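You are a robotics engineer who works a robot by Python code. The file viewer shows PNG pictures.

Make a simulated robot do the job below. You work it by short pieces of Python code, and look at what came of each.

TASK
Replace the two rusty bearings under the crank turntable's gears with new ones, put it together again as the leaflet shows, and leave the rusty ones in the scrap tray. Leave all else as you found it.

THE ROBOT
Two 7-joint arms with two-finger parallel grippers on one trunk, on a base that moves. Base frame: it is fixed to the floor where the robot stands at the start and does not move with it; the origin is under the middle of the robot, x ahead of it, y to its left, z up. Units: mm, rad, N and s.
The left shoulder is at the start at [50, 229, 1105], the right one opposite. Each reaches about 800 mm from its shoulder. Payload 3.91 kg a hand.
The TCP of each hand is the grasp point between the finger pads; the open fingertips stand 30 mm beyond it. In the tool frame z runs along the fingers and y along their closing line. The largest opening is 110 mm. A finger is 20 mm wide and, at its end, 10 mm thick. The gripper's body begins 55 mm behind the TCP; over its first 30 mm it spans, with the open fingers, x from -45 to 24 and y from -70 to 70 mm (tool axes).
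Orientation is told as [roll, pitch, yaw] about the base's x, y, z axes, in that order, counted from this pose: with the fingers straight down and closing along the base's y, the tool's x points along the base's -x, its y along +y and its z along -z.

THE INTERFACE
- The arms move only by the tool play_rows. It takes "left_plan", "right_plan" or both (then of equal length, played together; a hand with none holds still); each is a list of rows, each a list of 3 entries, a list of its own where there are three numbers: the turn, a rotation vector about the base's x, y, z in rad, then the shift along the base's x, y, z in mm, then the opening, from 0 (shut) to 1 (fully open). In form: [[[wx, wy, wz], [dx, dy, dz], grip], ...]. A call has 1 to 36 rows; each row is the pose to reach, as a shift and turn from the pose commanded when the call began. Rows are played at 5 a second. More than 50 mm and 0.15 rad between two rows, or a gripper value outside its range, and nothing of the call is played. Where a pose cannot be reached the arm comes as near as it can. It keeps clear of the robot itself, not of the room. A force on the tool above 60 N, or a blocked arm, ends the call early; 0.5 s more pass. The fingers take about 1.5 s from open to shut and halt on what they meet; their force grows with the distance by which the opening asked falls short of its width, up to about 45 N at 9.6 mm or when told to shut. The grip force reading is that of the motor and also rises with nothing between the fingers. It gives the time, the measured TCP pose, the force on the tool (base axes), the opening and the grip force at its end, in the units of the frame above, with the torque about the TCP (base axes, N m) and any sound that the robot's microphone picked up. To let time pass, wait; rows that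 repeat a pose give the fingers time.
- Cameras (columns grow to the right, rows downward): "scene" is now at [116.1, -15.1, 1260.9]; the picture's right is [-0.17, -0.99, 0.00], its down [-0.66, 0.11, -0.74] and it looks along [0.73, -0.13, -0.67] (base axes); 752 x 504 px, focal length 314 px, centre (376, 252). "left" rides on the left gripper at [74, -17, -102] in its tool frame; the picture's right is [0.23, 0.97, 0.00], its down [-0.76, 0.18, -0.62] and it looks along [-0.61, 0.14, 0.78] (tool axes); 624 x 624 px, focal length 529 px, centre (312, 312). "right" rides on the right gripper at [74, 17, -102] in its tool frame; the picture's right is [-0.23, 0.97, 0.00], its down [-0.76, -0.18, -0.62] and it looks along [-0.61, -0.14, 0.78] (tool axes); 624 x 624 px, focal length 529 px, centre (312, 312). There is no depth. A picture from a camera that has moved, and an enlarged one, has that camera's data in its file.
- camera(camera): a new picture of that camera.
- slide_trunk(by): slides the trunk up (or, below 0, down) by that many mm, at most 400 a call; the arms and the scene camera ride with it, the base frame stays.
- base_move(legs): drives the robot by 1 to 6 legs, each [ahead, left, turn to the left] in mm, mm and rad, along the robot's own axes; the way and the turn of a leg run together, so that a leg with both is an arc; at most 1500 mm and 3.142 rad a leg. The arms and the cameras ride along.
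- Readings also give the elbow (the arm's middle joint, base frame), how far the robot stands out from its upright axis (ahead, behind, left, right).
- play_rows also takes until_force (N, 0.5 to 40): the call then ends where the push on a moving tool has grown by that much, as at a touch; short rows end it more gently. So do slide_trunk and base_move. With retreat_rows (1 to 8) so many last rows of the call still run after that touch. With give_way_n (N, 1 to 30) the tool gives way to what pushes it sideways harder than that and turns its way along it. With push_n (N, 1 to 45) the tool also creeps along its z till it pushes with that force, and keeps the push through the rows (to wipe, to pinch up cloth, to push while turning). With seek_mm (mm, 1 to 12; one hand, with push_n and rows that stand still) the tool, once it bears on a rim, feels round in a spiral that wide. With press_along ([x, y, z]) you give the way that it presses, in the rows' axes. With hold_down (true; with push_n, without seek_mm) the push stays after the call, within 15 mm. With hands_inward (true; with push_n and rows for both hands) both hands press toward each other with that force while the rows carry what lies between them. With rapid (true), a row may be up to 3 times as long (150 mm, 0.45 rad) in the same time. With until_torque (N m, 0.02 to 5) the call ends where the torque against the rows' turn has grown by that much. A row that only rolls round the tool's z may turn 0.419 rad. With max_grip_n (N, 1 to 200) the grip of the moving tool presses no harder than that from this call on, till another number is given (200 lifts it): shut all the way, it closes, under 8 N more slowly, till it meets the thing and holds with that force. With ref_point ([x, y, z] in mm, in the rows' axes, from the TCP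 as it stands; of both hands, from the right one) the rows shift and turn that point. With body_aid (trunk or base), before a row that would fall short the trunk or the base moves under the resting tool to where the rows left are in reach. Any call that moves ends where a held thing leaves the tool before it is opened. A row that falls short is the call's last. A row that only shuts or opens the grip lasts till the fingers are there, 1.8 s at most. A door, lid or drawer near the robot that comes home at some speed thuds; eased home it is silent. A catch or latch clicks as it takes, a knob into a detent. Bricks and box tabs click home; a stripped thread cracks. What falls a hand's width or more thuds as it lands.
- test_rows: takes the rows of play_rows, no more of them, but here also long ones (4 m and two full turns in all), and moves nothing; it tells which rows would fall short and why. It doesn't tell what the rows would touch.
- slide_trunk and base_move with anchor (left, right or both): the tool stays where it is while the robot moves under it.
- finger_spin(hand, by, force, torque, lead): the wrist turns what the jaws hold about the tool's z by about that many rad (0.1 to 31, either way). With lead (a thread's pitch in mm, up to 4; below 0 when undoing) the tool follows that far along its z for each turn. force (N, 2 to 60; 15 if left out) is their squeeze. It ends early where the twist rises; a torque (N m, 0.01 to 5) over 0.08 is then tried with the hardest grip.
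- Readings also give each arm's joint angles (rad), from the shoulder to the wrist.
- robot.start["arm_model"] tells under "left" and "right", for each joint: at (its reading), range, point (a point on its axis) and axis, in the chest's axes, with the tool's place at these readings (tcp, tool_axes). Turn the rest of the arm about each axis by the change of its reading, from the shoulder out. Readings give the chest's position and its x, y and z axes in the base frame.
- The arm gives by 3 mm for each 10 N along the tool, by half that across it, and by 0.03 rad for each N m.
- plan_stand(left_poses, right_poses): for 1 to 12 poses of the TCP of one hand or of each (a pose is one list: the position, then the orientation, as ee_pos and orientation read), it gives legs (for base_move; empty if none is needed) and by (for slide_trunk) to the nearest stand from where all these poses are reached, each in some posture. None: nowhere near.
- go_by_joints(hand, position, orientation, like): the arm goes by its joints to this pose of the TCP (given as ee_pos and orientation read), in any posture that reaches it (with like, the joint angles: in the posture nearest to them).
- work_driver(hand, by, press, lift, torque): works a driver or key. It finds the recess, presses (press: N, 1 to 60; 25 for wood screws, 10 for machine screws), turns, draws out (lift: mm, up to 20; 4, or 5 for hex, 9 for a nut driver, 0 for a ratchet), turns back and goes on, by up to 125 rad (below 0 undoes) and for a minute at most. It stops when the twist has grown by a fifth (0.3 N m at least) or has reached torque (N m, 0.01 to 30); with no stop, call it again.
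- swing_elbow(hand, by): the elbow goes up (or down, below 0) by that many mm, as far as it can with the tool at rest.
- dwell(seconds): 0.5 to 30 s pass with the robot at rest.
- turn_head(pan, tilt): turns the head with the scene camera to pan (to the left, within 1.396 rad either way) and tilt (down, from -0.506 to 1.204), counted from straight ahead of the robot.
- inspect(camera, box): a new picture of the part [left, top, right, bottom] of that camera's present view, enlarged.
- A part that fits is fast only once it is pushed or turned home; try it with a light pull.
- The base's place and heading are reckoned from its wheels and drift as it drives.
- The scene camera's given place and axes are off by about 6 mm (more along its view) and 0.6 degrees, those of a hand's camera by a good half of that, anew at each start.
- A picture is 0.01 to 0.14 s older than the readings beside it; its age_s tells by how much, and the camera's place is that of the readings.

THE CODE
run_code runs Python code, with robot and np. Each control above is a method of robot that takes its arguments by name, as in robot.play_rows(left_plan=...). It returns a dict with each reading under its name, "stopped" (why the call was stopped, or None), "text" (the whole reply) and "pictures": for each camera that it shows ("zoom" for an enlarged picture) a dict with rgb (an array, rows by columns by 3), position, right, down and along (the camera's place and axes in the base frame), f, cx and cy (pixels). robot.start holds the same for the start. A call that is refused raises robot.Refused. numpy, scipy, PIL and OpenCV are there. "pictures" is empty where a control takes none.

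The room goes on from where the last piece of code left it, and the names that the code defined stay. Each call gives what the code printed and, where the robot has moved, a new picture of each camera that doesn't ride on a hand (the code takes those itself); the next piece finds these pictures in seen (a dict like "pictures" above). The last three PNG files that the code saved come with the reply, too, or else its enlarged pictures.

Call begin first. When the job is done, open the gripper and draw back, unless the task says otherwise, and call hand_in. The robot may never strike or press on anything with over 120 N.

Request:
begin()

```text
The code runs in /workdir/runs/start0.
time: 0.0
left_ee_pos: [505.2, 57.4, 1052.4]
left_orientation: [0.001, -0.003, -0.001]
left_ft_force: [0.5, -0.4, 0.5]
left_wrist_torque: [0.0, -0.01, 0.01]
left_opening: 109.7
left_grasp_force: 0.0
left_joint angles: [1.827, 0.304, -1.517, 1.326, -1.363, 1.754, -2.093]
left_elbow: [341.2, 306.2, 1179.6]
right_ee_pos: [347.4, -376.9, 985.9]
right_orientation: [-0.001, 0.0, -0.001]
right_ft_force: [0.2, 0.4, -0.4]
right_wrist_torque: [0.0, 0.02, 0.0]
right_opening: 109.6
right_grasp_force: 0.1
right_joint angles: [-0.147, 1.906, 0.202, 2.093, 1.881, -1.447, 0.56]
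right_elbow: [85.5, -520.5, 1208.8]
trunk travel left (down, up): [-325.0, 178.0]
robot x, y, heading: [-3.6, 1.1, -0.002]
stands out: [552.0, 295.0, 365.0, 592.0]
chest position: [0.6, -0.1, 1105.4]
chest axes: [[1.0, 0.0, 0.0], [0.0, 1.0, 0.0], [0.0, 0.0, 1.0]]
head pan, tilt: [-0.173, 0.731]
at 0 s; pictures: scene
```

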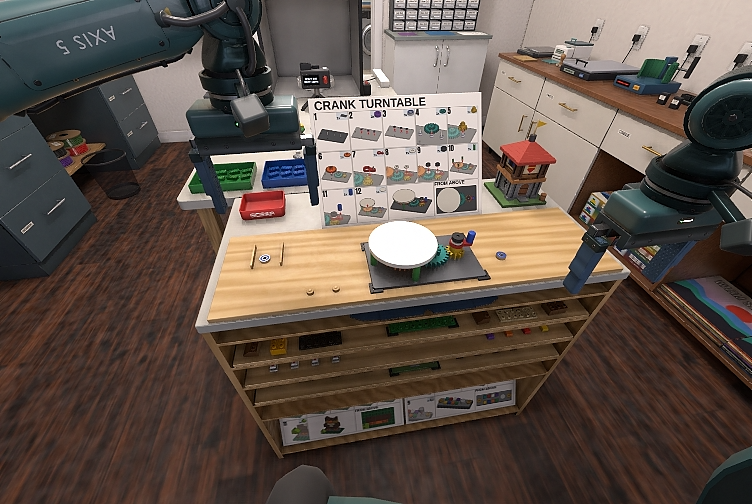

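```python
from PIL import Image
import json
print(robot.start.keys())
print(json.dumps(robot.start['arm_model'], default=str))
r=robot.inspect(camera='scene',box=[305,85,490,230])
Image.fromarray(r['pictures']['zoom']['rgb']).save('a.png')
print(r['text'])
r=robot.inspect(camera='scene',box=[350,200,520,310])
Image.fromarray(r['pictures']['zoom']['rgb']).save('b.png')
r=robot.inspect(camera='scene',box=[210,180,380,320])
Image.fromarray(r['pictures']['zoom']['rgb']).save('c.png')
```

```text
dict_keys(['stopped', 'text', 'time', 'left_ee_pos', 'left_orientation', 'left_ft_force', 'left_wrist_torque', 'left_opening', 'left_grasp_force', 'left_joint angles', 'left_elbow', 'right_ee_pos', 'right_orientation', 'right_ft_force', 'right_wrist_torque', 'right_opening', 'right_grasp_force', 'right_joint angles', 'right_elbow', 'trunk travel left (down, up)', 'robot x, y, heading', 'stands out', 'chest position', 'chest axes', 'head pan, tilt', 'pictures', 'arm_model'])
{"left": {"at": [1.82771, 0.30351, -1.51617, 1.32593, -1.36258, 1.75475, -2.09282], "range": [[-1.15192, 2.96706], [-0.40143, 2.56563], [-2.56563, 2.56563], [0.03491, 2.51327], [-2.86234, 2.86234], [-2.00713, 2.00713], [-3.00197, 3.00197]], "point": [[50.0, 164.6, 0.0], [50.0, 229.0, 0.0], [135.8, 256.8, 22.6], [341.6, 302.6, 77.8], [405.3, 231.2, 99.5], [505.3, 57.4, 136.9], [505.3, 57.4, 81.9]], "axis": [[0.0, -1.0, 0.0], [-0.2541, 0.0, 0.9672], [-0.923, -0.2988, -0.2425], [0.2695, -0.0522, -0.9616], [-0.4902, 0.852, -0.1836], [0.8667, 0.4989, 0.0008], [-0.001, 0.0002, 1.0]], "slides": [false, false, false, false, false, false, false], "tcp": [505.5, 57.4, -53.1], "tool_axes": [[-1.0, -0.0002, -0.001], [-0.0002, 1.0, -0.0002], [0.001, -0.0002, -1.0]]}, "right": {"at": [-0.14661, 1.9059, 0.20176, 2.093, 1.88216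, -1.44635, 0.56095], "range": [[-1.15192, 2.96706], [-0.40143, 2.56563], [-2.56563, 2.56563], [0.03491, 2.51327], [-2.86234, 2.86234], [-2.00713, 2.00713], [-3.00197, 3.00197]], "point": [[50.0, -164.6, 0.0], [50.0, -229.0, 0.0], [54.5, -316.8, 30.3], [84.8, -520.4, 101.7], [176.2, -485.4, 95.9], [347.6, -377.7, 70.6], [347.6, -377.7, 15.6]], "axis": [[0.0, -1.0, 0.0], [-0.9893, 0.0, 0.1461], [0.048, -0.9444, 0.3253], [-0.0631, 0.3222, 0.9446], [0.84, 0.5282, -0.124], [0.5323, -0.8466, -0.0001], [0.0, 0.0001, -1.0]], "slides": [false, false, false, false, false, false, false], "tcp": [347.6, -377.7, -119.4], "tool_axes": [[-1.0, -0.0004, 0.0], [-0.0004, 1.0, 0.0001], [0.0, 0.0001, -1.0]]}}
3.48 times; it has an f, cx and cy of its own
at 0 s; pictures: a.png, b.png, c.png
```

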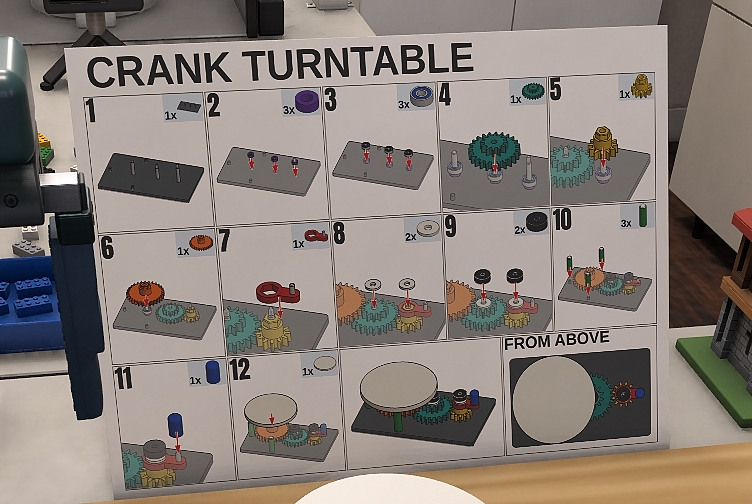

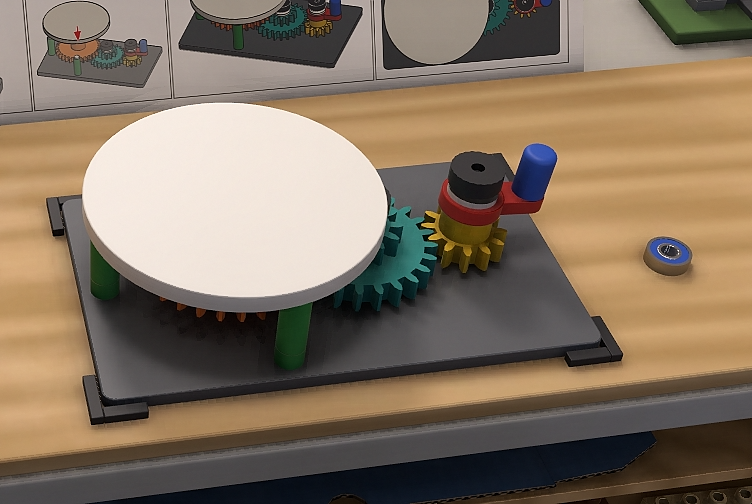

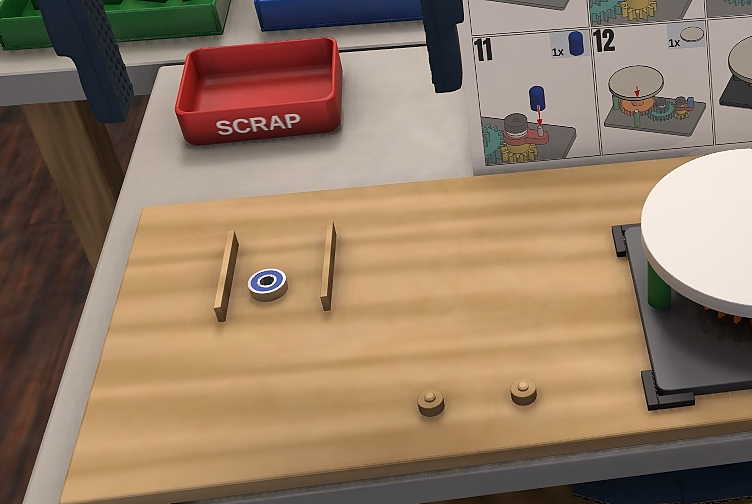

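```python
def zoom(cam,box,name):
    r=robot.inspect(camera=cam,box=box)
    p=r['pictures']['zoom']
    Image.fromarray(p['rgb']).save(name)
    return p
zoom('scene',[310,105,410,172],'a.png')
zoom('scene',[385,100,485,167],'b.png')
zoom('scene',[315,145,415,212],'c.png')
```

```text
at 0 s; pictures: a.png, b.png, c.png
```

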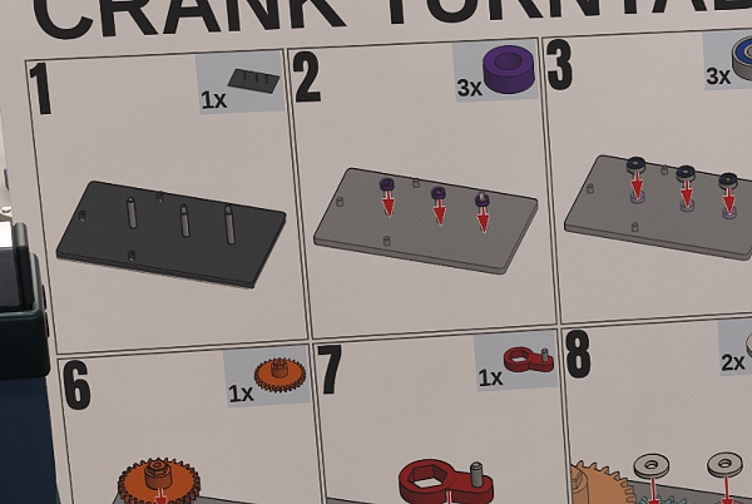

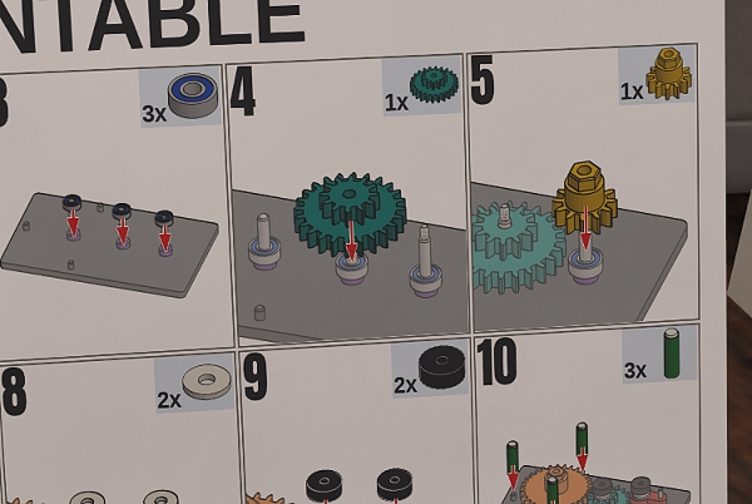

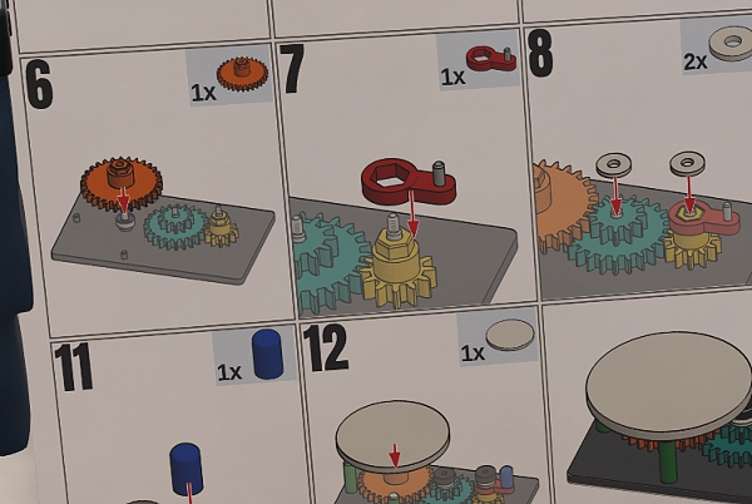

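```python
zoom('scene',[385,140,485,207],'a.png')
zoom('scene',[325,175,425,232],'b.png')
r=robot.camera(camera='left'); Image.fromarray(r['pictures']['left']['rgb']).save('c.png')
print({k:v for k,v in r['pictures']['left'].items() if k!='rgb'})
```

```text
{'position': array([ 431.5,   37.5, 1153.1]), 'right': array([-0.2278,  0.9737, -0.0011]), 'down': array([0.7602, 0.1787, 0.6246]), 'along': array([ 0.6084,  0.1415, -0.7809]), 'f': 529.1, 'cx': 312.0, 'cy': 312.0, 'age_s': 0.124}
at 0 s; pictures: a.png, b.png, c.png
```

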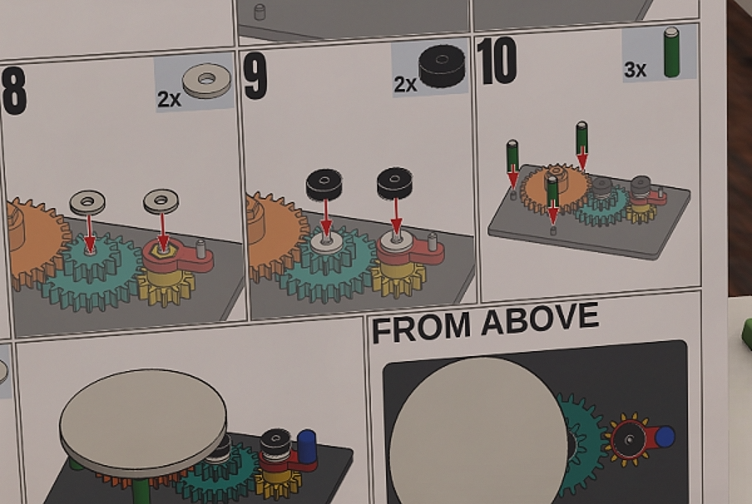

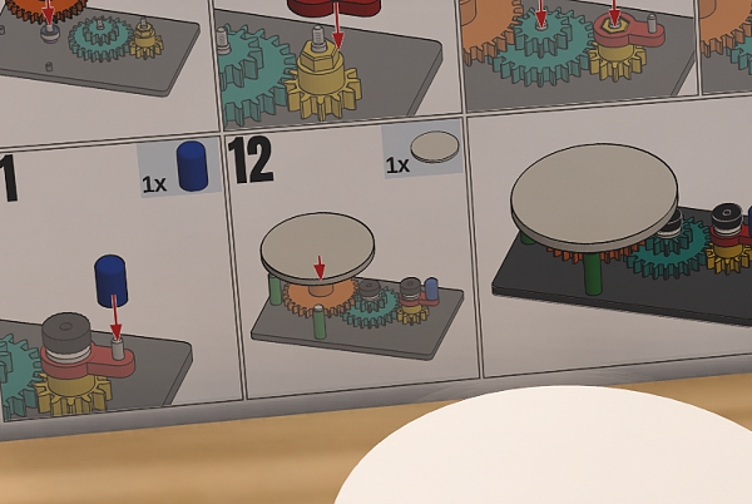

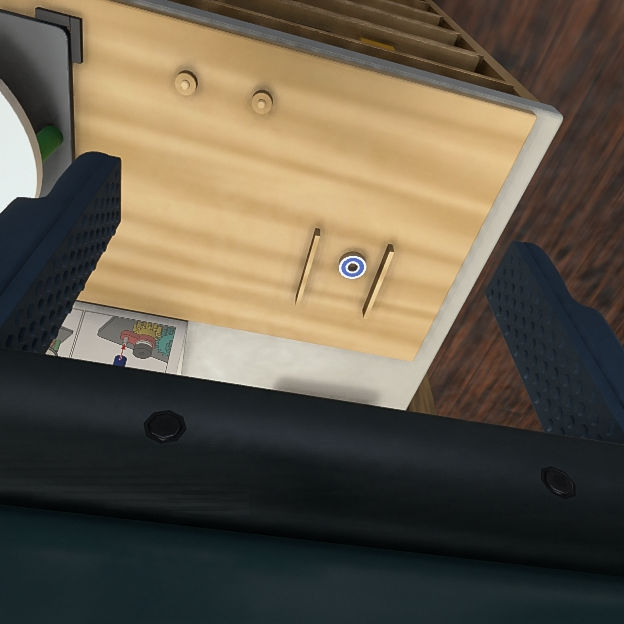

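```python
import cv2
from scipy.spatial.transform import Rotation as Rot
np.set_printoptions(precision=3, suppress=True, linewidth=160)
def ray(p,u,v):
    d=np.array(p['along'])+np.array(p['right'])*(u-p['cx'])/p['f']+np.array(p['down'])*(v-p['cy'])/p['f']
    return np.array(p['position'],float), d/np.linalg.norm(d)
def onz(p,u,v,z):
    o,d=ray(p,u,v); return o+d*(z-o[2])/d[2]
def proj(p,X):
    X=np.asarray(X,float)-np.array(p['position'])
    z=X@np.array(p['along'])
    return np.stack([p['cx']+p['f']*(X@np.array(p['right']))/z, p['cy']+p['f']*(X@np.array(p['down']))/z],-1)
def tri(obs):
    A=np.zeros((3,3));b=np.zeros(3)
    rs=[ray(*o) for o in obs]
    for o,d in rs:
        M=np.eye(3)-np.outer(d,d);A+=M;b+=M@o
    X=np.linalg.solve(A,b)
    return X,[float(np.linalg.norm(np.cross(X-o,d))) for o,d in rs]
L0=r['pictures']['left']
S0=robot.start['pictures']['scene']
print({k:v for k,v in S0.items() if k!='rgb'})
def s(u,v): return (S0,210+u*170/752,193+v*170/752)
pz=zoom('scene',[210,180,380,320],'c.png'); print({k:v for k,v in pz.items() if k!='rgb'}, pz['rgb'].shape)
print('bearing',tri([(pz,267,280),(L0,352,267)]))
print('peg1',tri([(pz,430,396),(L0,262,102)]))
print('peg2',tri([(pz,523,385),(L0,185,84)]))
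print('corner',tri([(pz,142,207),(L0,413,360)]))
print('corner',tri([(pz,60,502),(L0,535,113)]))
r=robot.camera(camera='right'); Image.fromarray(r['pictures']['right']['rgb']).save('c.png')
```

```text
{'position': array([ 116.1,  -15.1, 1260.9]), 'right': array([-0.172, -0.985,  0.   ]), 'down': array([-0.658,  0.115, -0.745]), 'along': array([ 0.734, -0.128, -0.667]), 'f': 313.9, 'cx': 376.0, 'cy': 252.0, 'age_s': 0.102}
{'position': array([ 116.1,  -15.1, 1260.9]), 'right': array([-0.172, -0.985,  0.   ]), 'down': array([-0.658,  0.115, -0.745]), 'along': array([ 0.734, -0.128, -0.667]), 'f': 1129.9, 'cx': 667.6, 'cy': 259.2, 'age_s': 0.102} (504, 752, 3)
bearing (array([663.708, 133.64 , 784.191]), [7.658965247266716, 7.658965247266667])
peg1 (array([544.8  ,  36.337, 792.519]), [6.554465735042405, 6.55446573504243])
peg2 (array([544.044, -14.161, 793.78 ]), [6.460925451179275, 6.4609254511792065])
corner (array([771.96 , 229.95 , 766.263]), [8.161204862281084, 8.16120486228114])
corner (array([516.141, 226.803, 774.529]), [7.920086028943056, 7.920086028943182])
at 0 s; pictures: c.png
```

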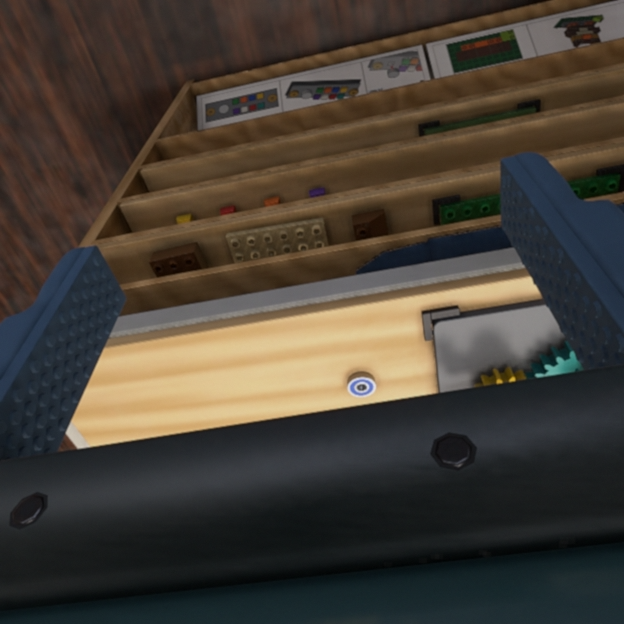

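```python
R0=r['pictures']['right']
print('bear2',tri([(S0,501,254),(R0,361,386)]))
for n,(u,v,z) in dict(plateFL=(372,290,785),plateFR=(487,277,785),plateBL=(364,245,785),plateBR=(464,235,785),platter=(403,242,850),nutR=(458,237,850),tray=(263,203,790),leafL=(325,226,775),leafR=(482,214,775),bFR=(622,274,780),bBR=(562,208,780),bBL=(242,240,780),bFL=(208,321,780),house=(515,200,775)).items():
    print(n,onz(S0,u,v,z))
def pose(h,r=None):
    r=r or last
    return np.array(r[h+'_ee_pos']),np.array(r[h+'_orientation'])
ps=[[600,-150,830,0,0,0],[600,-280,830,0,0,0],[700,-150,800,0,0,0],[700,-450,800,0,0,0]]
print(robot.plan_stand(right_poses=ps)['text'])
print(robot.plan_stand(left_poses=[[660,130,800,0,0,0],[600,-150,830,0,0,0],[870,170,830,0,0,0]])['text'])
```

```text
bear2 (array([ 598.344, -392.526,  774.717]), [2.9399115277093593, 2.9399115277093495])
plateFL [528.268 -78.72  785.   ]
plateFR [ 522.448 -320.861  785.   ]
plateBL [667.985 -82.797 785.   ]
plateBR [ 663.297 -326.281  785.   ]
platter [ 588.285 -153.022  850.   ]
nutR [ 584.419 -269.042  850.   ]
tray [883.175 163.504 790.   ]
leafL [770.515   3.254 775.   ]
leafR [ 751.747 -414.224  775.   ]
bFR [ 485.692 -610.985  780.   ]
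bBR [ 734.514 -636.392  780.   ]
bBL [742.177 202.002 780.   ]
bFL [510.018 230.651 780.   ]
house [ 800.63  -535.628  775.   ]
legs: [[150.0, -75.0, 0.0], [0.0, 0.0, 0.262]]
by: 0.0
legs: [[150.0, 75.0, 0.0], [0.0, 0.0, -1.047]]
by: 0.0
at 0 s; pictures: scene
```

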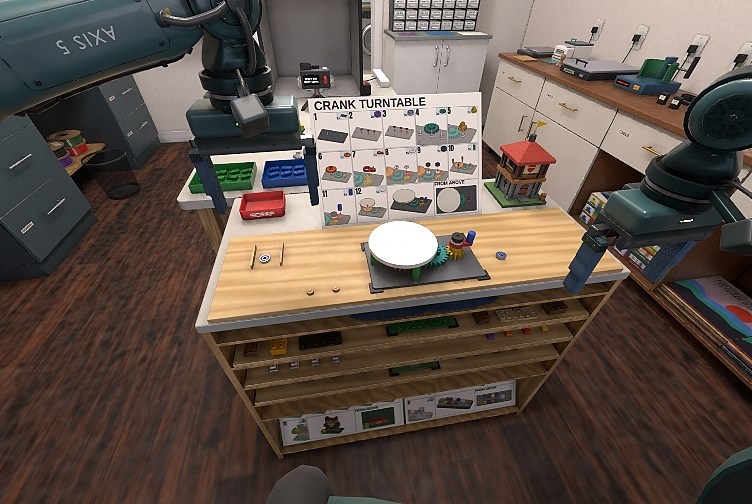

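```python
last=robot.turn_head(pan=0,tilt=1.2)
print(last['text'])
```

```text
time: 1.3
left_ee_pos: [505.2, 57.3, 1052.4]
left_orientation: [0.001, -0.003, -0.001]
left_ft_force: [-0.2, -0.8, -0.2]
left_wrist_torque: [0.02, 0.0, 0.01]
left_opening: 109.7
left_grasp_force: 0.1
left_joint angles: [1.827, 0.304, -1.517, 1.326, -1.363, 1.754, -2.093]
left_elbow: [341.2, 306.2, 1179.6]
right_ee_pos: [347.4, -376.9, 985.9]
right_orientation: [-0.001, 0.0, -0.001]
right_ft_force: [0.9, -0.1, -0.4]
right_wrist_torque: [0.05, 0.0, 0.01]
right_opening: 109.6
right_grasp_force: 0.0
right_joint angles: [-0.147, 1.906, 0.202, 2.093, 1.881, -1.447, 0.56]
right_elbow: [85.5, -520.5, 1208.8]
trunk travel left (down, up): [-325.0, 178.0]
robot x, y, heading: [-3.6, 1.1, -0.002]
stands out: [552.0, 295.0, 365.0, 592.0]
chest position: [0.6, -0.1, 1105.4]
chest axes: [[1.0, 0.0, 0.0], [0.0, 1.0, 0.0], [0.0, 0.0, 1.0]]
head pan, tilt: [0.0, 1.199]
at 1 s; pictures: scene
```

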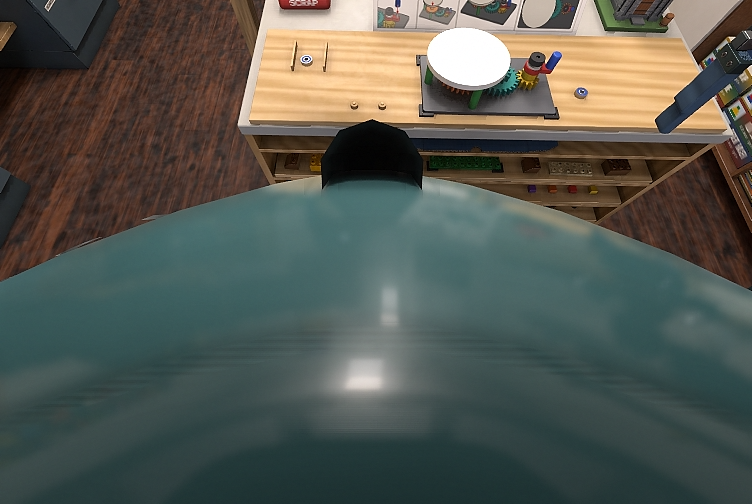

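```python
RD=np.diag([-1.,1,-1])
def Rof(ori): return Rot.from_euler('xyz',ori).as_matrix()@RD
def oriof(R): return Rot.from_matrix(R@RD.T).as_euler('xyz')
GR={'left':1.0,'right':1.0}
def upd(r):
    global last
    if 'left_ee_pos' in r: last=r
    return r
def P(h): return np.array(last[h+'_ee_pos'],float)
def O(h): return np.array(last[h+'_orientation'],float)
def RT(h): return Rof(O(h))
def st(h,r=None):
    r=r or last
    print(h,'pos',r[h+'_ee_pos'],'ori',r[h+'_orientation'],'F',r[h+'_ft_force'],'T',r[h+'_wrist_torque'],'open',r[h+'_opening'],'gf',r[h+'_grasp_force'],'stop:',r['stopped'])
def extra(r):
    for l in r['text'].split('\n'):
        k=l.split(':')[0]
        if k.startswith(('left_','right_')) and not 'mean' in k: continue
        if k in('time','trunk travel left (down, up)','robot x, y, heading','stands out','chest position','chest axes','head pan, tilt'): continue
        print('   >',l)
def mkrows(dp,dw,g,step=25,rstep=0.1,n=None):
    n=n or max(1,int(np.ceil(max(np.linalg.norm(dp)/step,np.linalg.norm(dw)/rstep))))
    return [[list(map(float,np.array(dw)*(i+1)/n)),list(map(float,np.array(dp)*(i+1)/n)),float(g)] for i in range(n)]
def play(h,rows,**kw):
    r=upd(robot.play_rows(**{h+'_plan':rows},**kw)); GR[h]=rows[-1][2]
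    extra(r)
    return r
def rel(h,dp,dw=(0,0,0),g=None,step=25,rstep=0.1,**kw):
    g=GR[h] if g is None else g
    dp=np.array(dp,float);dw=np.array(dw,float)
    n=max(1,int(np.ceil(max(np.linalg.norm(dp)/step,np.linalg.norm(dw)/rstep))))
    k=int(np.ceil(n/36))
    for i in range(k):
        r=play(h,mkrows(dp/k,dw/k,g,step,rstep),**kw)
        if r['stopped']: break
    return r
def delta(h,pos,ori):
    dp=np.array(pos,float)-P(h) if pos is not None else np.zeros(3)
    dw=Rot.from_matrix(Rof(ori)@RT(h).T).as_rotvec() if ori is not None else np.zeros(3)
    return dp,dw
def go(h,pos,ori=None,g=None,step=25,rstep=0.1,fix=0,quiet=False,**kw):
    dp,dw=delta(h,pos,ori)
    r=rel(h,dp,dw,g,step,rstep,**kw)
    for i in range(fix):
        if r['stopped']: break
        dp,dw=delta(h,pos,ori)
        if np.linalg.norm(dp)<0.25 and np.linalg.norm(dw)<0.0025: break
        if np.linalg.norm(dp)>6: print('far off',dp); break
        r=rel(h,dp,dw)
    if not quiet: st(h)
    return r
def test(h,pos,ori):
    dp,dw=delta(h,pos,ori)
    t=robot.test_rows(**{h+'_plan':mkrows(dp,dw,GR[h],n=12)})
    print(t['text'])
def cam(c,name=None):
    r=robot.camera(camera=c); p=r['pictures'][c]
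    if name: Image.fromarray(p['rgb']).save(name)
    return p
test('left',[230,380,1000],[0,0,0.5]); test('right',[230,-400,1000],[0,0,-0.5])
```

```text
every row is in reach
every row is in reach
at 1 s; pictures: scene
```

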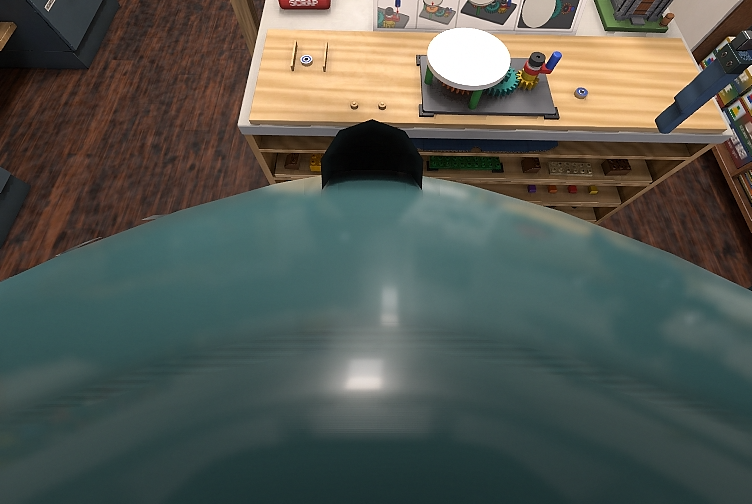

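```python
go('left',[230,380,1030],[0,0,0],step=40)
go('right',[230,-420,1030],[0,0,0],step=40)
upd(robot.turn_head(pan=-0.17,tilt=0.8))
print(last['text'])
```

```text
> left joints allow a turn about the tool's z of: [0.524, -5.411]
left pos [229.4, 377.8, 1031.9] ori [-0.001, -0.003, -0.001] F [-0.1, 0.0, -0.3] T [-0.03, -0.01, -0.03] open 109.7 gf 0.1 stop: None
   > right joints allow a turn about the tool's z of: [2.967, -3.316]
right pos [231.1, -420.2, 1031.0] ori [0.001, -0.001, 0.001] F [-0.1, -0.2, 0.9] T [0.03, 0.02, 0.0] open 109.6 gf 0.1 stop: None
time: 7.0
left_ee_pos: [229.4, 378.0, 1032.0]
left_orientation: [0.001, -0.003, -0.001]
left_ft_force: [0.0, 0.1, -1.6]
left_wrist_torque: [-0.01, -0.02, 0.03]
left_opening: 109.7
left_grasp_force: 0.0
left_joint angles: [1.845, 1.766, -1.285, 2.384, -1.183, 1.981, -2.449]
left_elbow: [9.0, 537.8, 1096.2]
right_ee_pos: [231.1, -420.2, 1031.0]
right_orientation: [-0.001, 0.0, -0.001]
right_ft_force: [0.3, 0.9, -0.9]
right_wrist_torque: [0.01, -0.03, 0.01]
right_opening: 109.6
right_grasp_force: 0.1
right_joint angles: [0.843, 2.161, -0.628, 2.286, 2.053, -1.539, 0.304]
right_elbow: [-61.9, -493.8, 1218.7]
trunk travel left (down, up): [-321.0, 182.0]
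robot x, y, heading: [-3.6, 1.1, -0.002]
stands out: [295.0, 295.0, 601.0, 562.0]
chest position: [-0.2, -0.9, 1100.2]
chest axes: [[1.0, 0.0, 0.0], [0.0, 1.0, 0.0], [0.0, 0.0, 1.0]]
head pan, tilt: [-0.169, 0.799]
at 7 s; pictures: scene
```

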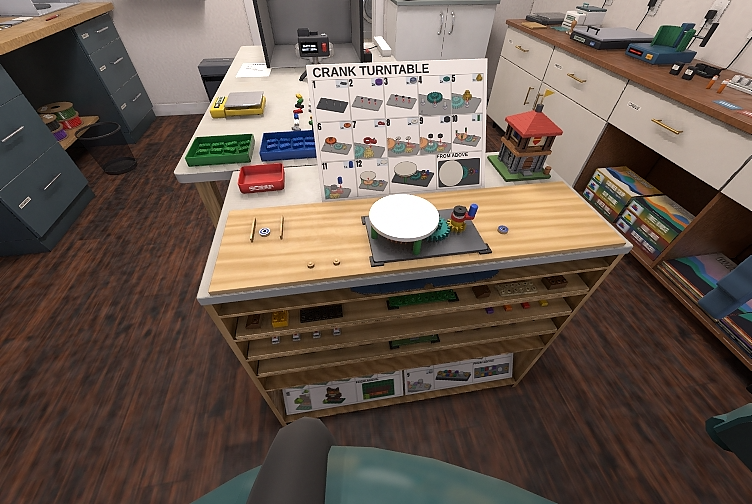

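```python
S=seen['scene']
print(onz(S,282,424,0),onz(S,515,383,0),onz(S,198,300,765),onz(S,632,250,765))
upd(robot.base_move(legs=[[140,-100,0]]))
print(last['text'])
upd(robot.turn_head(pan=-0.17,tilt=0.85))
```

```text
[511.862 263.007   0.   ] [ 506.586 -639.56     0.   ] [510.996 256.695 765.   ] [ 490.288 -643.403  765.   ]
time: 8.8
left_ee_pos: [370.3, 278.3, 1031.5]
left_orientation: [0.001, -0.001, 0.001]
left_ft_force: [-0.6, -0.6, 0.4]
left_wrist_torque: [-0.01, 0.05, -0.01]
left_opening: 109.7
left_grasp_force: 0.1
left_joint angles: [1.845, 1.766, -1.285, 2.384, -1.183, 1.981, -2.449]
left_elbow: [149.5, 438.5, 1094.7]
right_ee_pos: [372.4, -520.5, 1029.6]
right_orientation: [-0.001, 0.0, 0.001]
right_ft_force: [0.3, -0.7, 0.3]
right_wrist_torque: [0.0, 0.0, -0.01]
right_opening: 109.6
right_grasp_force: 0.0
right_joint angles: [0.845, 2.162, -0.632, 2.288, 2.051, -1.538, 0.302]
right_elbow: [80.3, -591.4, 1222.1]
trunk travel left (down, up): [-321.0, 182.0]
robot x, y, heading: [141.6, -96.6, -0.001]
stands out: [295.0, 295.0, 601.0, 562.0]
chest position: [140.3, -99.4, 1101.3]
chest axes: [[1.0, 0.001, -0.0001], [-0.001, 1.0, 0.0002], [0.0001, -0.0002, 1.0]]
head pan, tilt: [-0.169, 0.799]
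at 10 s; pictures: scene
```

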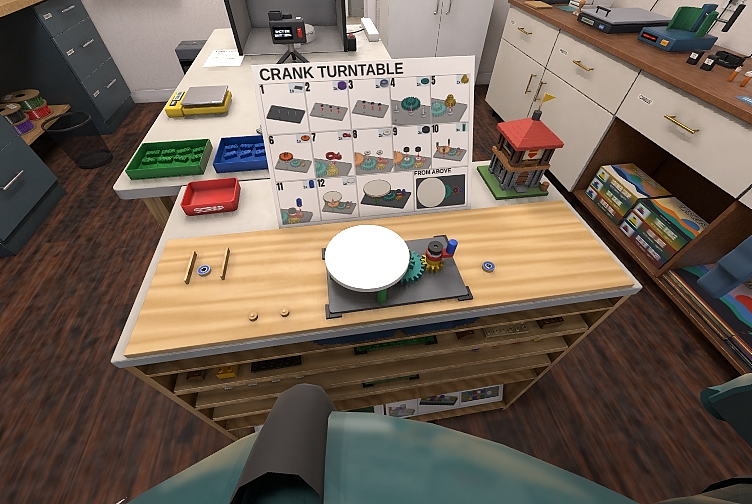

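```python
Sinit=seen['scene']
Z_init=zoom('scene',[315,210,505,330],'a.png')
zoom('scene',[360,80,480,160],'b.png')
zoom('scene',[265,130,385,225],'c.png')
```

```text
at 10 s; pictures: a.png, b.png, c.png
```

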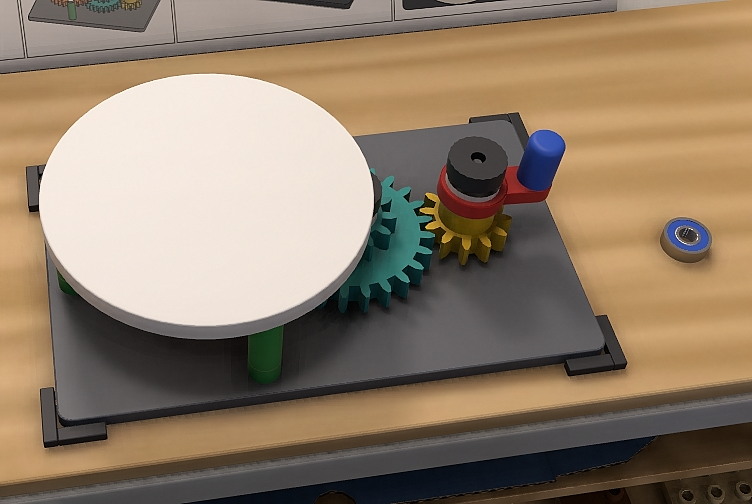

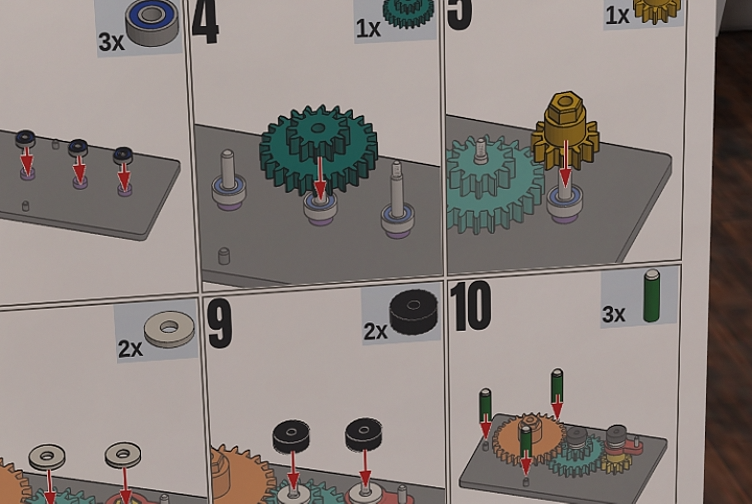

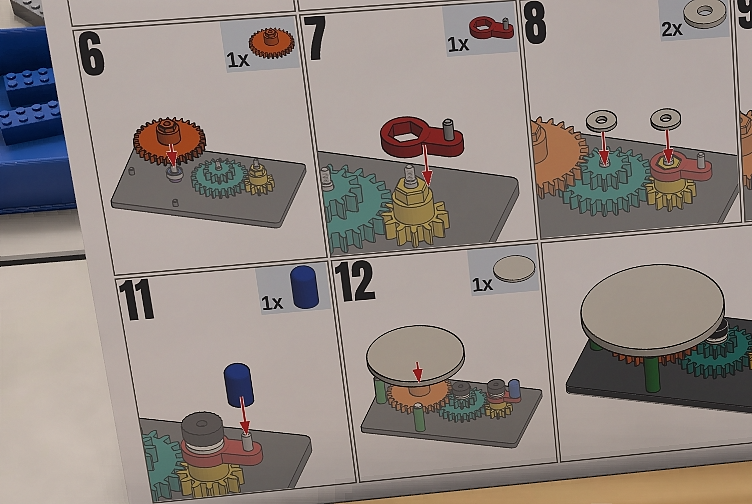

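```python
go('right',[560,-392,960],[0,0,0],step=35,fix=1)
p=cam('right','a.png')
print(last['right_joint angles'],last['chest position'])
```

```text
> right joints allow a turn about the tool's z of: [2.443, -3.665]
   > right joints allow a turn about the tool's z of: [2.443, -3.665]
right pos [561.1, -391.1, 961.2] ori [0.0, 0.0, 0.001] F [0.3, 0.5, 0.2] T [-0.02, -0.03, 0.01] open 109.6 gf 0.0 stop: None
[-0.639, 2.297, 0.518, 1.941, 2.046, -1.162, 0.679] [141.9, -99.8, 1100.2]
at 12 s; pictures: scene, a.png
```

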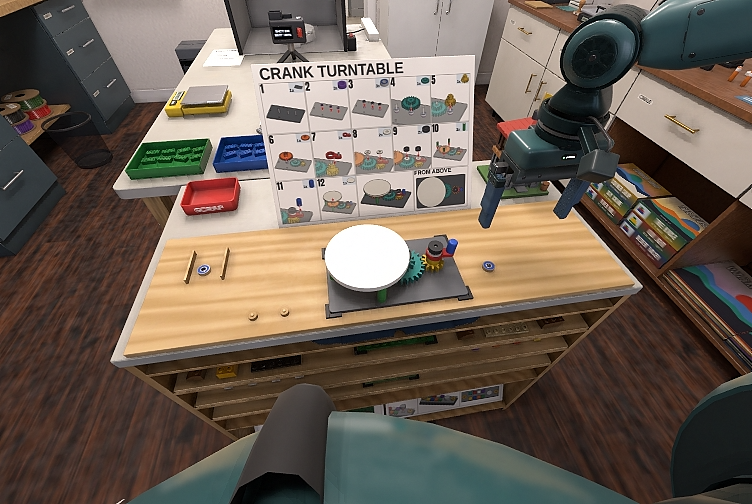

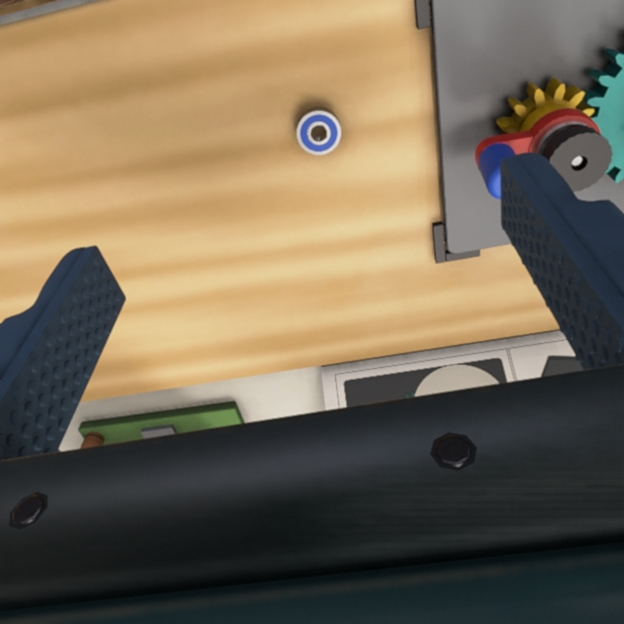

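```python
def wait(t=0.5): return upd(robot.dwell(seconds=t))
def zoomat(c,X,half,name=None,p=None):
    p=p or cam(c)
    u,v=proj(p,X)
    H,W=p['rgb'].shape[:2]
    hv=half*H/W
    u=np.clip(u,half,W-half);v=np.clip(v,hv,H-hv)
    r=robot.inspect(camera=c,box=[int(u-half),int(v-hv),int(u+half),int(v+hv)])
    z=r['pictures']['zoom']
    if name: Image.fromarray(z['rgb']).save(name)
    return z
def bluering(z,dbg=False):
    im=cv2.GaussianBlur(z['rgb'].astype(np.float32),(0,0),1.2)
    b=im[...,2]-im[...,0]
    m=((b>45)&(im[...,2]>110)).astype(np.uint8)
    cs,hi=cv2.findContours(m,cv2.RETR_CCOMP,cv2.CHAIN_APPROX_NONE)
    best=None
    for i,c in enumerate(cs):
        if hi[0][i][3]==-1 and hi[0][i][2]!=-1 and len(c)>80:
            e=cv2.fitEllipse(c); a=np.pi*e[1][0]*e[1][1]/4
            if abs(cv2.contourArea(c)/a-1)<0.03:
                if best is None or a>best[0]: best=(a,e,c[:,0,:].astype(float))
    return best
CAL={'left':[],'right':[]}
B2=np.array([598,-392,786.])
def calview(h,X,key):
    wait(0.5)
    p=cam(h); z=zoomat(h,X,60,p=p)
    b=bluering(z)
    print(P(h),O(h),proj(p,X),None if b is None else (np.round(b[1][0],1),np.round(b[1][1],1),onz(z,*b[1][0],X[2])))
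    if b is not None: CAL[h].append(dict(key=key,z=z,c=b[1][0],pts=b[2],P=P(h),O=O(h)))
    return p,z
def play(h,rows,**kw):
    r=upd(robot.play_rows(**{h+'_plan':rows},**kw)); GR[h]=rows[-1][2]
    return r
calview('right',B2,'B2')
for pos,yaw in [([540,-420,900],0),([570,-440,900],0.8),([600,-440,910],1.57),([630,-420,920],2.3),([640,-392,930],3.0)]:
    go('right',pos,[0,0,yaw],step=35,rstep=0.14,quiet=True); a=P('right')
    print('before wait',a-pos,last['stopped'])
    p,z=calview('right',B2,'B2')
Image.fromarray(p['rgb']).save('a.png');Image.fromarray(z['rgb']).save('b.png')
```

```text
[ 561.1 -391.4  961.2] [0.    0.    0.001] [324.483 157.216] (array([283.7, 183.1]), array([190.6, 193. ]), array([ 584.026, -392.146,  786.   ]))
before wait [-0.7  0.  -0.1] None
[ 539.3 -419.9  900.2] [0.    0.    0.001] [394.758 240.224] (array([316.8, 191.6]), array([197.7, 231.8]), array([ 585.853, -390.316,  786.   ]))
before wait [1.4 1.  1. ] None
[ 571.5 -438.9  901. ] [ 0.001 -0.001  0.798] [364.029 229.564] (array([436.2, 271.9]), array([195.2, 228.7]), array([ 588.564, -385.303,  786.   ]))
before wait [-0.1 -2.2 -1.5] None
[ 599.8 -442.   908.6] [ 0.005 -0.002  1.57 ] [334.918 217.893] (array([489.8, 418.5]), array([181.7, 214.2]), array([ 584.439, -377.831,  786.   ]))
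before wait [ 0.2  0.8 -0.2] None
[ 630.  -419.5  920. ] [0.    0.001 2.299] [342.921 195.444] (array([417.4, 503.7]), array([174.9, 204.2]), array([ 579.229, -379.485,  786.   ]))
before wait [ 0.5  1.3 -0.2] None
[ 640.3 -390.5  930. ] [-0.004  0.001  3.003] [348.7   184.624] (array([280.8, 544.7]), array([164.7, 195.7]), array([ 575.57 , -380.657,  786.   ]))
at 23 s; pictures: scene, a.png, b.png
```

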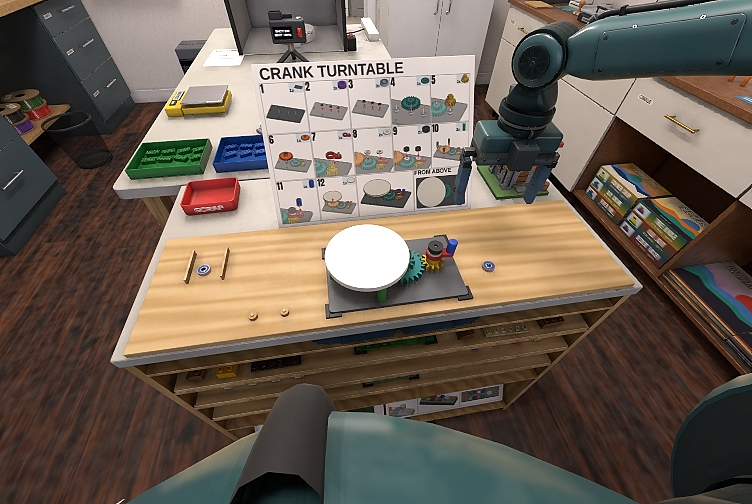

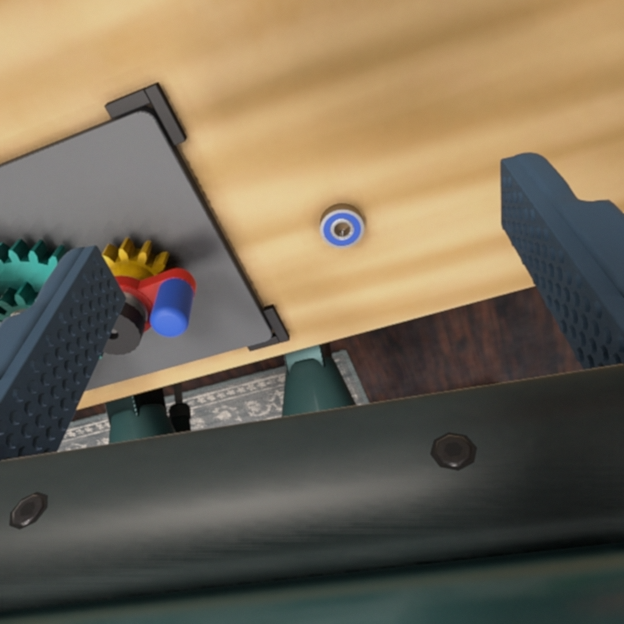

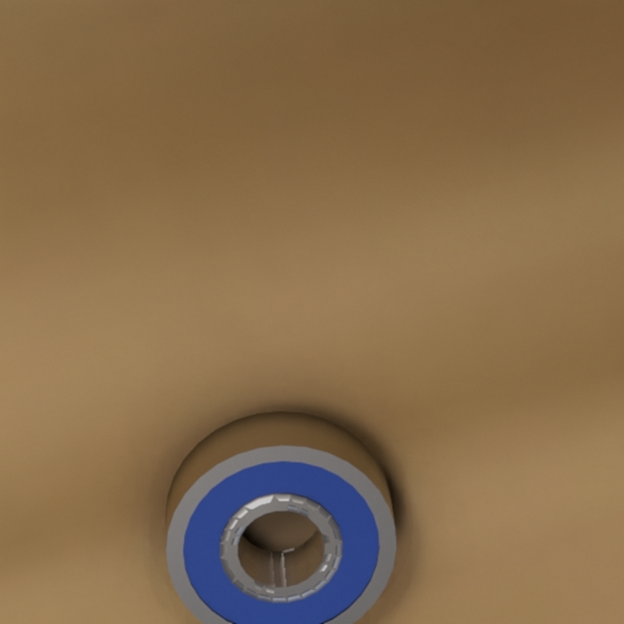

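```python
B2=np.array([581,-385,795.])
CAL['right']=CAL['right'][:-1]
calview('right',B2,'B2')
for pos,ori in [([610,-400,870],[0,0,2.2]),([590,-410,860],[0,0,1.57]),([560,-440,860],[0.3,0,1.57]),([570,-420,850],[0,0,0.6]),([560,-400,850],[0,0,0]),([560,-400,860],[0,0.35,0]),([530,-430,870],[0,-0.2,0]),([560,-385,890],[0,0,-0.8]),([590,-380,910],[0,0,-1.5])]:
    go('right',pos,ori,step=35,rstep=0.14,quiet=True)
    if last['stopped']: print(last['stopped']);break
    p,z=calview('right',B2,'B2')
Image.fromarray(p['rgb']).save('a.png');Image.fromarray(z['rgb']).save('b.png')
```

```text
[ 640.3 -390.5  930.1] [-0.004  0.001  3.001] [347.42  226.083] (array([287.3, 327.8]), array([169.7, 195.2]), array([ 580.333, -381.992,  795.   ]))
[ 611.7 -400.3  869.8] [-0.001  0.     2.199] [369.824 227.412] (array([281.2, 322.1]), array([226.6, 264. ]), array([ 583.055, -383.408,  795.   ]))
[ 588.  -411.7  862.2] [-0.001 -0.002  1.567] [349.818 234.624] (array([239.6, 332.2]), array([234.9, 274.1]), array([ 586.467, -384.912,  795.   ]))
[ 560.1 -437.6  860.9] [ 0.303 -0.002  1.573] [240.563 335.128] (array([264.1, 324.3]), array([198.9, 256.7]), array([ 584.81 , -385.662,  795.   ]))
[ 569.9 -420.9  847. ] [-0.001  0.007  0.599] [394.653 264.614] None
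[ 559.7 -399.6  852.3] [ 0.003 -0.003 -0.004] [362.442 235.733] None
[ 559.2 -399.8  859.3] [-0.003  0.346  0.004] [375.324 293.821] None
[ 531.1 -431.2  868.6] [ 0.003 -0.2    0.004] [444.115 218.766] None
[ 558.9 -383.8  890.4] [-0.004  0.    -0.807] [359.415 181.11 ] None
[ 590.3 -379.1  911. ] [ 0.001  0.    -1.499] [293.119 146.013] None
at 41 s; pictures: scene, a.png, b.png
```

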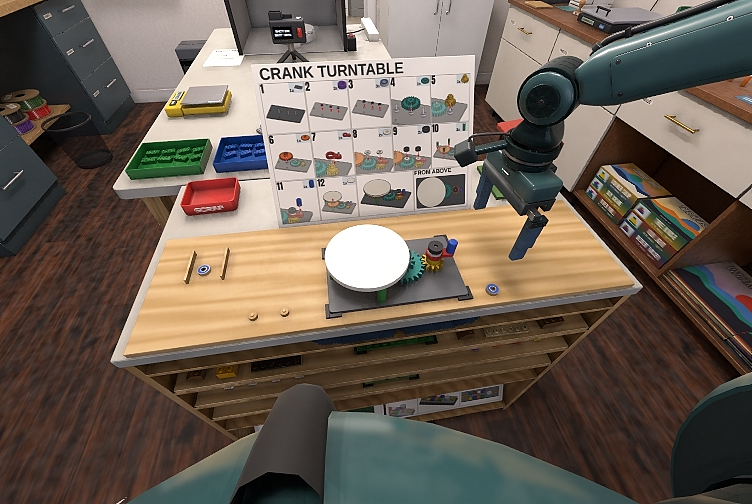

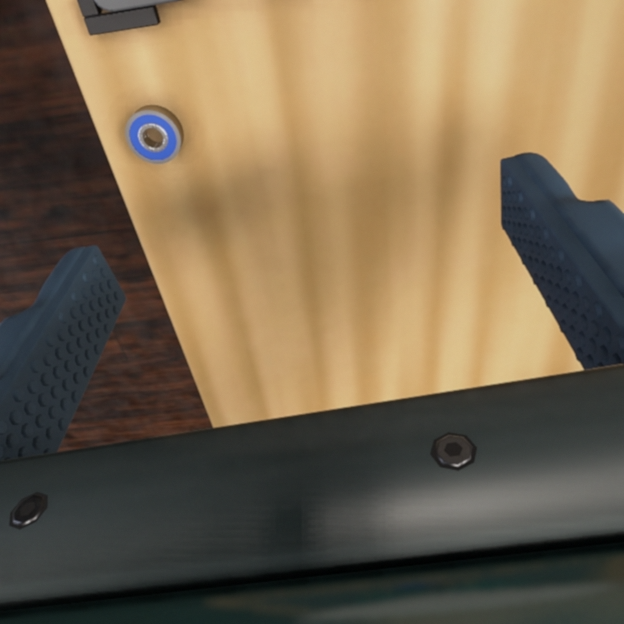

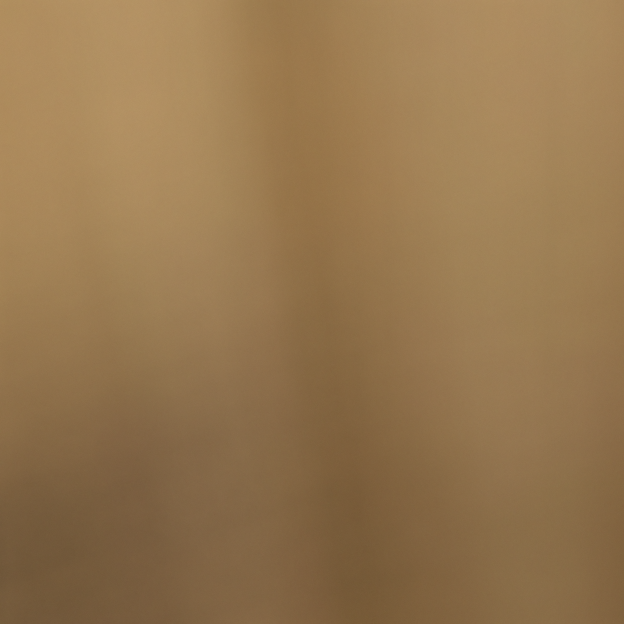

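```python
from scipy.optimize import least_squares
def corr(p,c):
    # c: 3 rot (camera frame) + 3 trans (camera frame)
    Rc=np.stack([p['right'],p['down'],p['along']],1).astype(float)
    u,_,vt=np.linalg.svd(Rc); Rc=u@vt
    R2=Rc@Rot.from_rotvec(c[:3]).as_matrix()
    q=dict(p); q['right'],q['down'],q['along']=R2[:,0],R2[:,1],R2[:,2]
    q['position']=np.array(p['position'],float)+Rc@c[3:6]
    return q
def onzs(p,pts,z):
    pts=np.asarray(pts,float)
    d=np.array(p['along'])[None]+np.outer((pts[:,0]-p['cx'])/p['f'],p['right'])+np.outer((pts[:,1]-p['cy'])/p['f'],p['down'])
    o=np.array(p['position'],float)
    return o+d*((z-o[2])/d[:,2])[:,None]
def fitcal(obs,keys,prior=1.0):
    def res(x,ret=False):
        out=[];per=[]
        for o in obs:
            k=keys[o['key']][0]; X=x[7+3*k:10+3*k]
            W=onzs(corr(o['z'],x[:6]),o['pts'][::max(1,len(o['pts'])//40)],X[2])
            d=W[:,:2]-X[:2]; e=np.linalg.norm(d,axis=1)-x[6]
            out.append(e/np.sqrt(len(e))/0.1)
            n=d/np.linalg.norm(d,axis=1)[:,None]
            per.append(np.linalg.lstsq(np.c_[n,np.ones(len(n))],e,rcond=None)[0])
        out.append(x[:3]/0.006*prior); out.append(x[3:6]/3*prior)
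        return per if ret else np.concatenate(out)
    x0=np.r_[np.zeros(6),9,np.concatenate([v[1] for v in sorted(keys.values(),key=lambda t:t[0])])]
    s=least_squares(res,x0,x_scale=np.r_[[.001]*3,np.ones(len(x0)-3)])
    cov=np.linalg.inv(s.jac.T@s.jac)
    print('x',np.round(s.x,4),'\nsd',np.round(np.sqrt(np.diag(cov)),4))
    print(np.array(res(s.x,True)))
    return s.x
x=fitcal(CAL['right'],{'B2':(0,B2)})
z=zoom('scene',[315,210,545,330],'a.png')
```

```text
x [  -0.002   -0.009   -0.       6.813    1.095   -1.098    9.243  580.478 -386.716  802.274] 
sd [0.002 0.002 0.002 0.443 0.724 0.453 0.047 0.064 0.073 1.017]
[[ 0.133 -0.282 -0.054]
 [-0.983  0.089 -0.093]
 [ 0.721 -0.517 -0.002]
 [-0.476  1.881 -0.105]
 [-0.205 -0.798 -0.078]
 [ 0.588  0.076  0.029]
 [-0.538 -0.664 -0.041]
 [ 0.677  0.415 -0.031]
 [ 0.005 -0.346 -0.036]]
at 41 s; pictures: a.png
```

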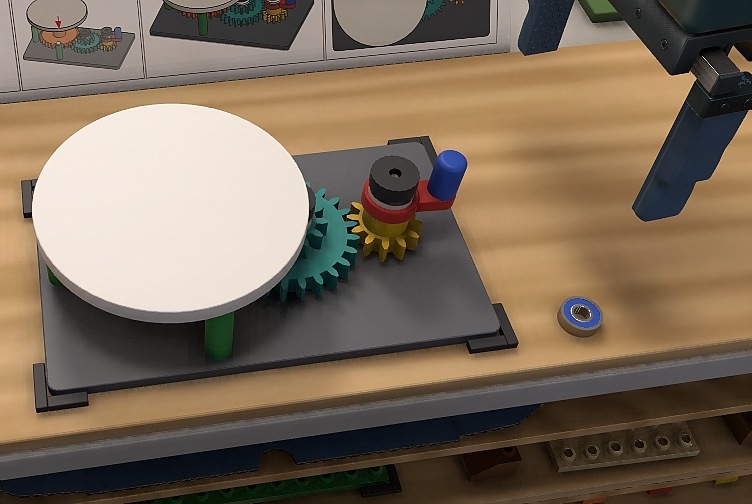

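```python
CC={'right':x[:6].copy(),'left':np.zeros(6),'scene':np.zeros(6)}
B2=onz(corr(p,CC['right']),152,135,802); print(B2)
go('right',[520,-400,900],[0,0,0],step=25,rstep=0.1)
T=[]
def chk():
    wait(0.5)
    z=zoomat('right',B2,60); b=bluering(z)
    W=onz(corr(z,CC['right']),*b[1][0],802)
    print(P('right'),O('right'),'raw px',np.round(b[1][0],1),round(z['cx'],1),round(z['cy'],1),'->',W[:2],last['chest position'])
    CAL['right'].append(dict(key='B2b',z=z,c=b[1][0],pts=b[2],P=P('right'),O=O('right')))
chk();chk()
for d in ([5,0,0],[-5,0,0],[0,5,0],[0,-5,0],[0,0,10],[0,0,-10],[0,0,0],[0.5,0,0],[0.5,0,0],[0.5,0,0],[0.5,0,0],[-2,0,0]):
    rel('right',d); print(d,end=' '); chk()
```

```text
[ 530.793 -370.761  802.   ]
right pos [520.9, -401.7, 898.5] ori [-0.001, 0.0, 0.003] F [1.0, -0.2, 0.1] T [0.0, 0.01, -0.01] open 109.6 gf 0.0 stop: None
[ 521.1 -401.5  898.6] [-0.001  0.     0.001] raw px [242.6 298.6] -88.4 1133.6 -> [ 530.527 -371.07 ] [141.3, -100.2, 1100.6]
[ 521.1 -401.5  898.6] [-0.001  0.002  0.001] raw px [242.8 293.9] -88.4 1128.4 -> [ 530.502 -371.001] [141.3, -100.2, 1100.6]
[5, 0, 0] [ 526.2 -400.3  898.6] [-0.001  0.002  0.001] raw px [232.2 290.8] -83.2 1196.0 -> [ 530.085 -371.635] [141.3, -100.2, 1100.6]
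[-5, 0, 0] [ 521.4 -400.7  899.3] [-0.001  0.     0.001] raw px [249.6 311.6] -78.0 1164.8 -> [ 531.932 -370.62 ] [141.3, -100.2, 1100.6]
[0, 5, 0] Traceback (most recent call last):
  File "code15", line 14, in <module>
    rel('right',d); print(d,end=' '); chk()
                                      ~~~^^
  File "code15", line 9, in chk
    W=onz(corr(z,CC['right']),*b[1][0],802)
                               ~^^^
TypeError: 'NoneType' object is not subscriptable
at 48 s; pictures: scene, 110_zoom.png, 114_zoom.png, 118_zoom.png
```

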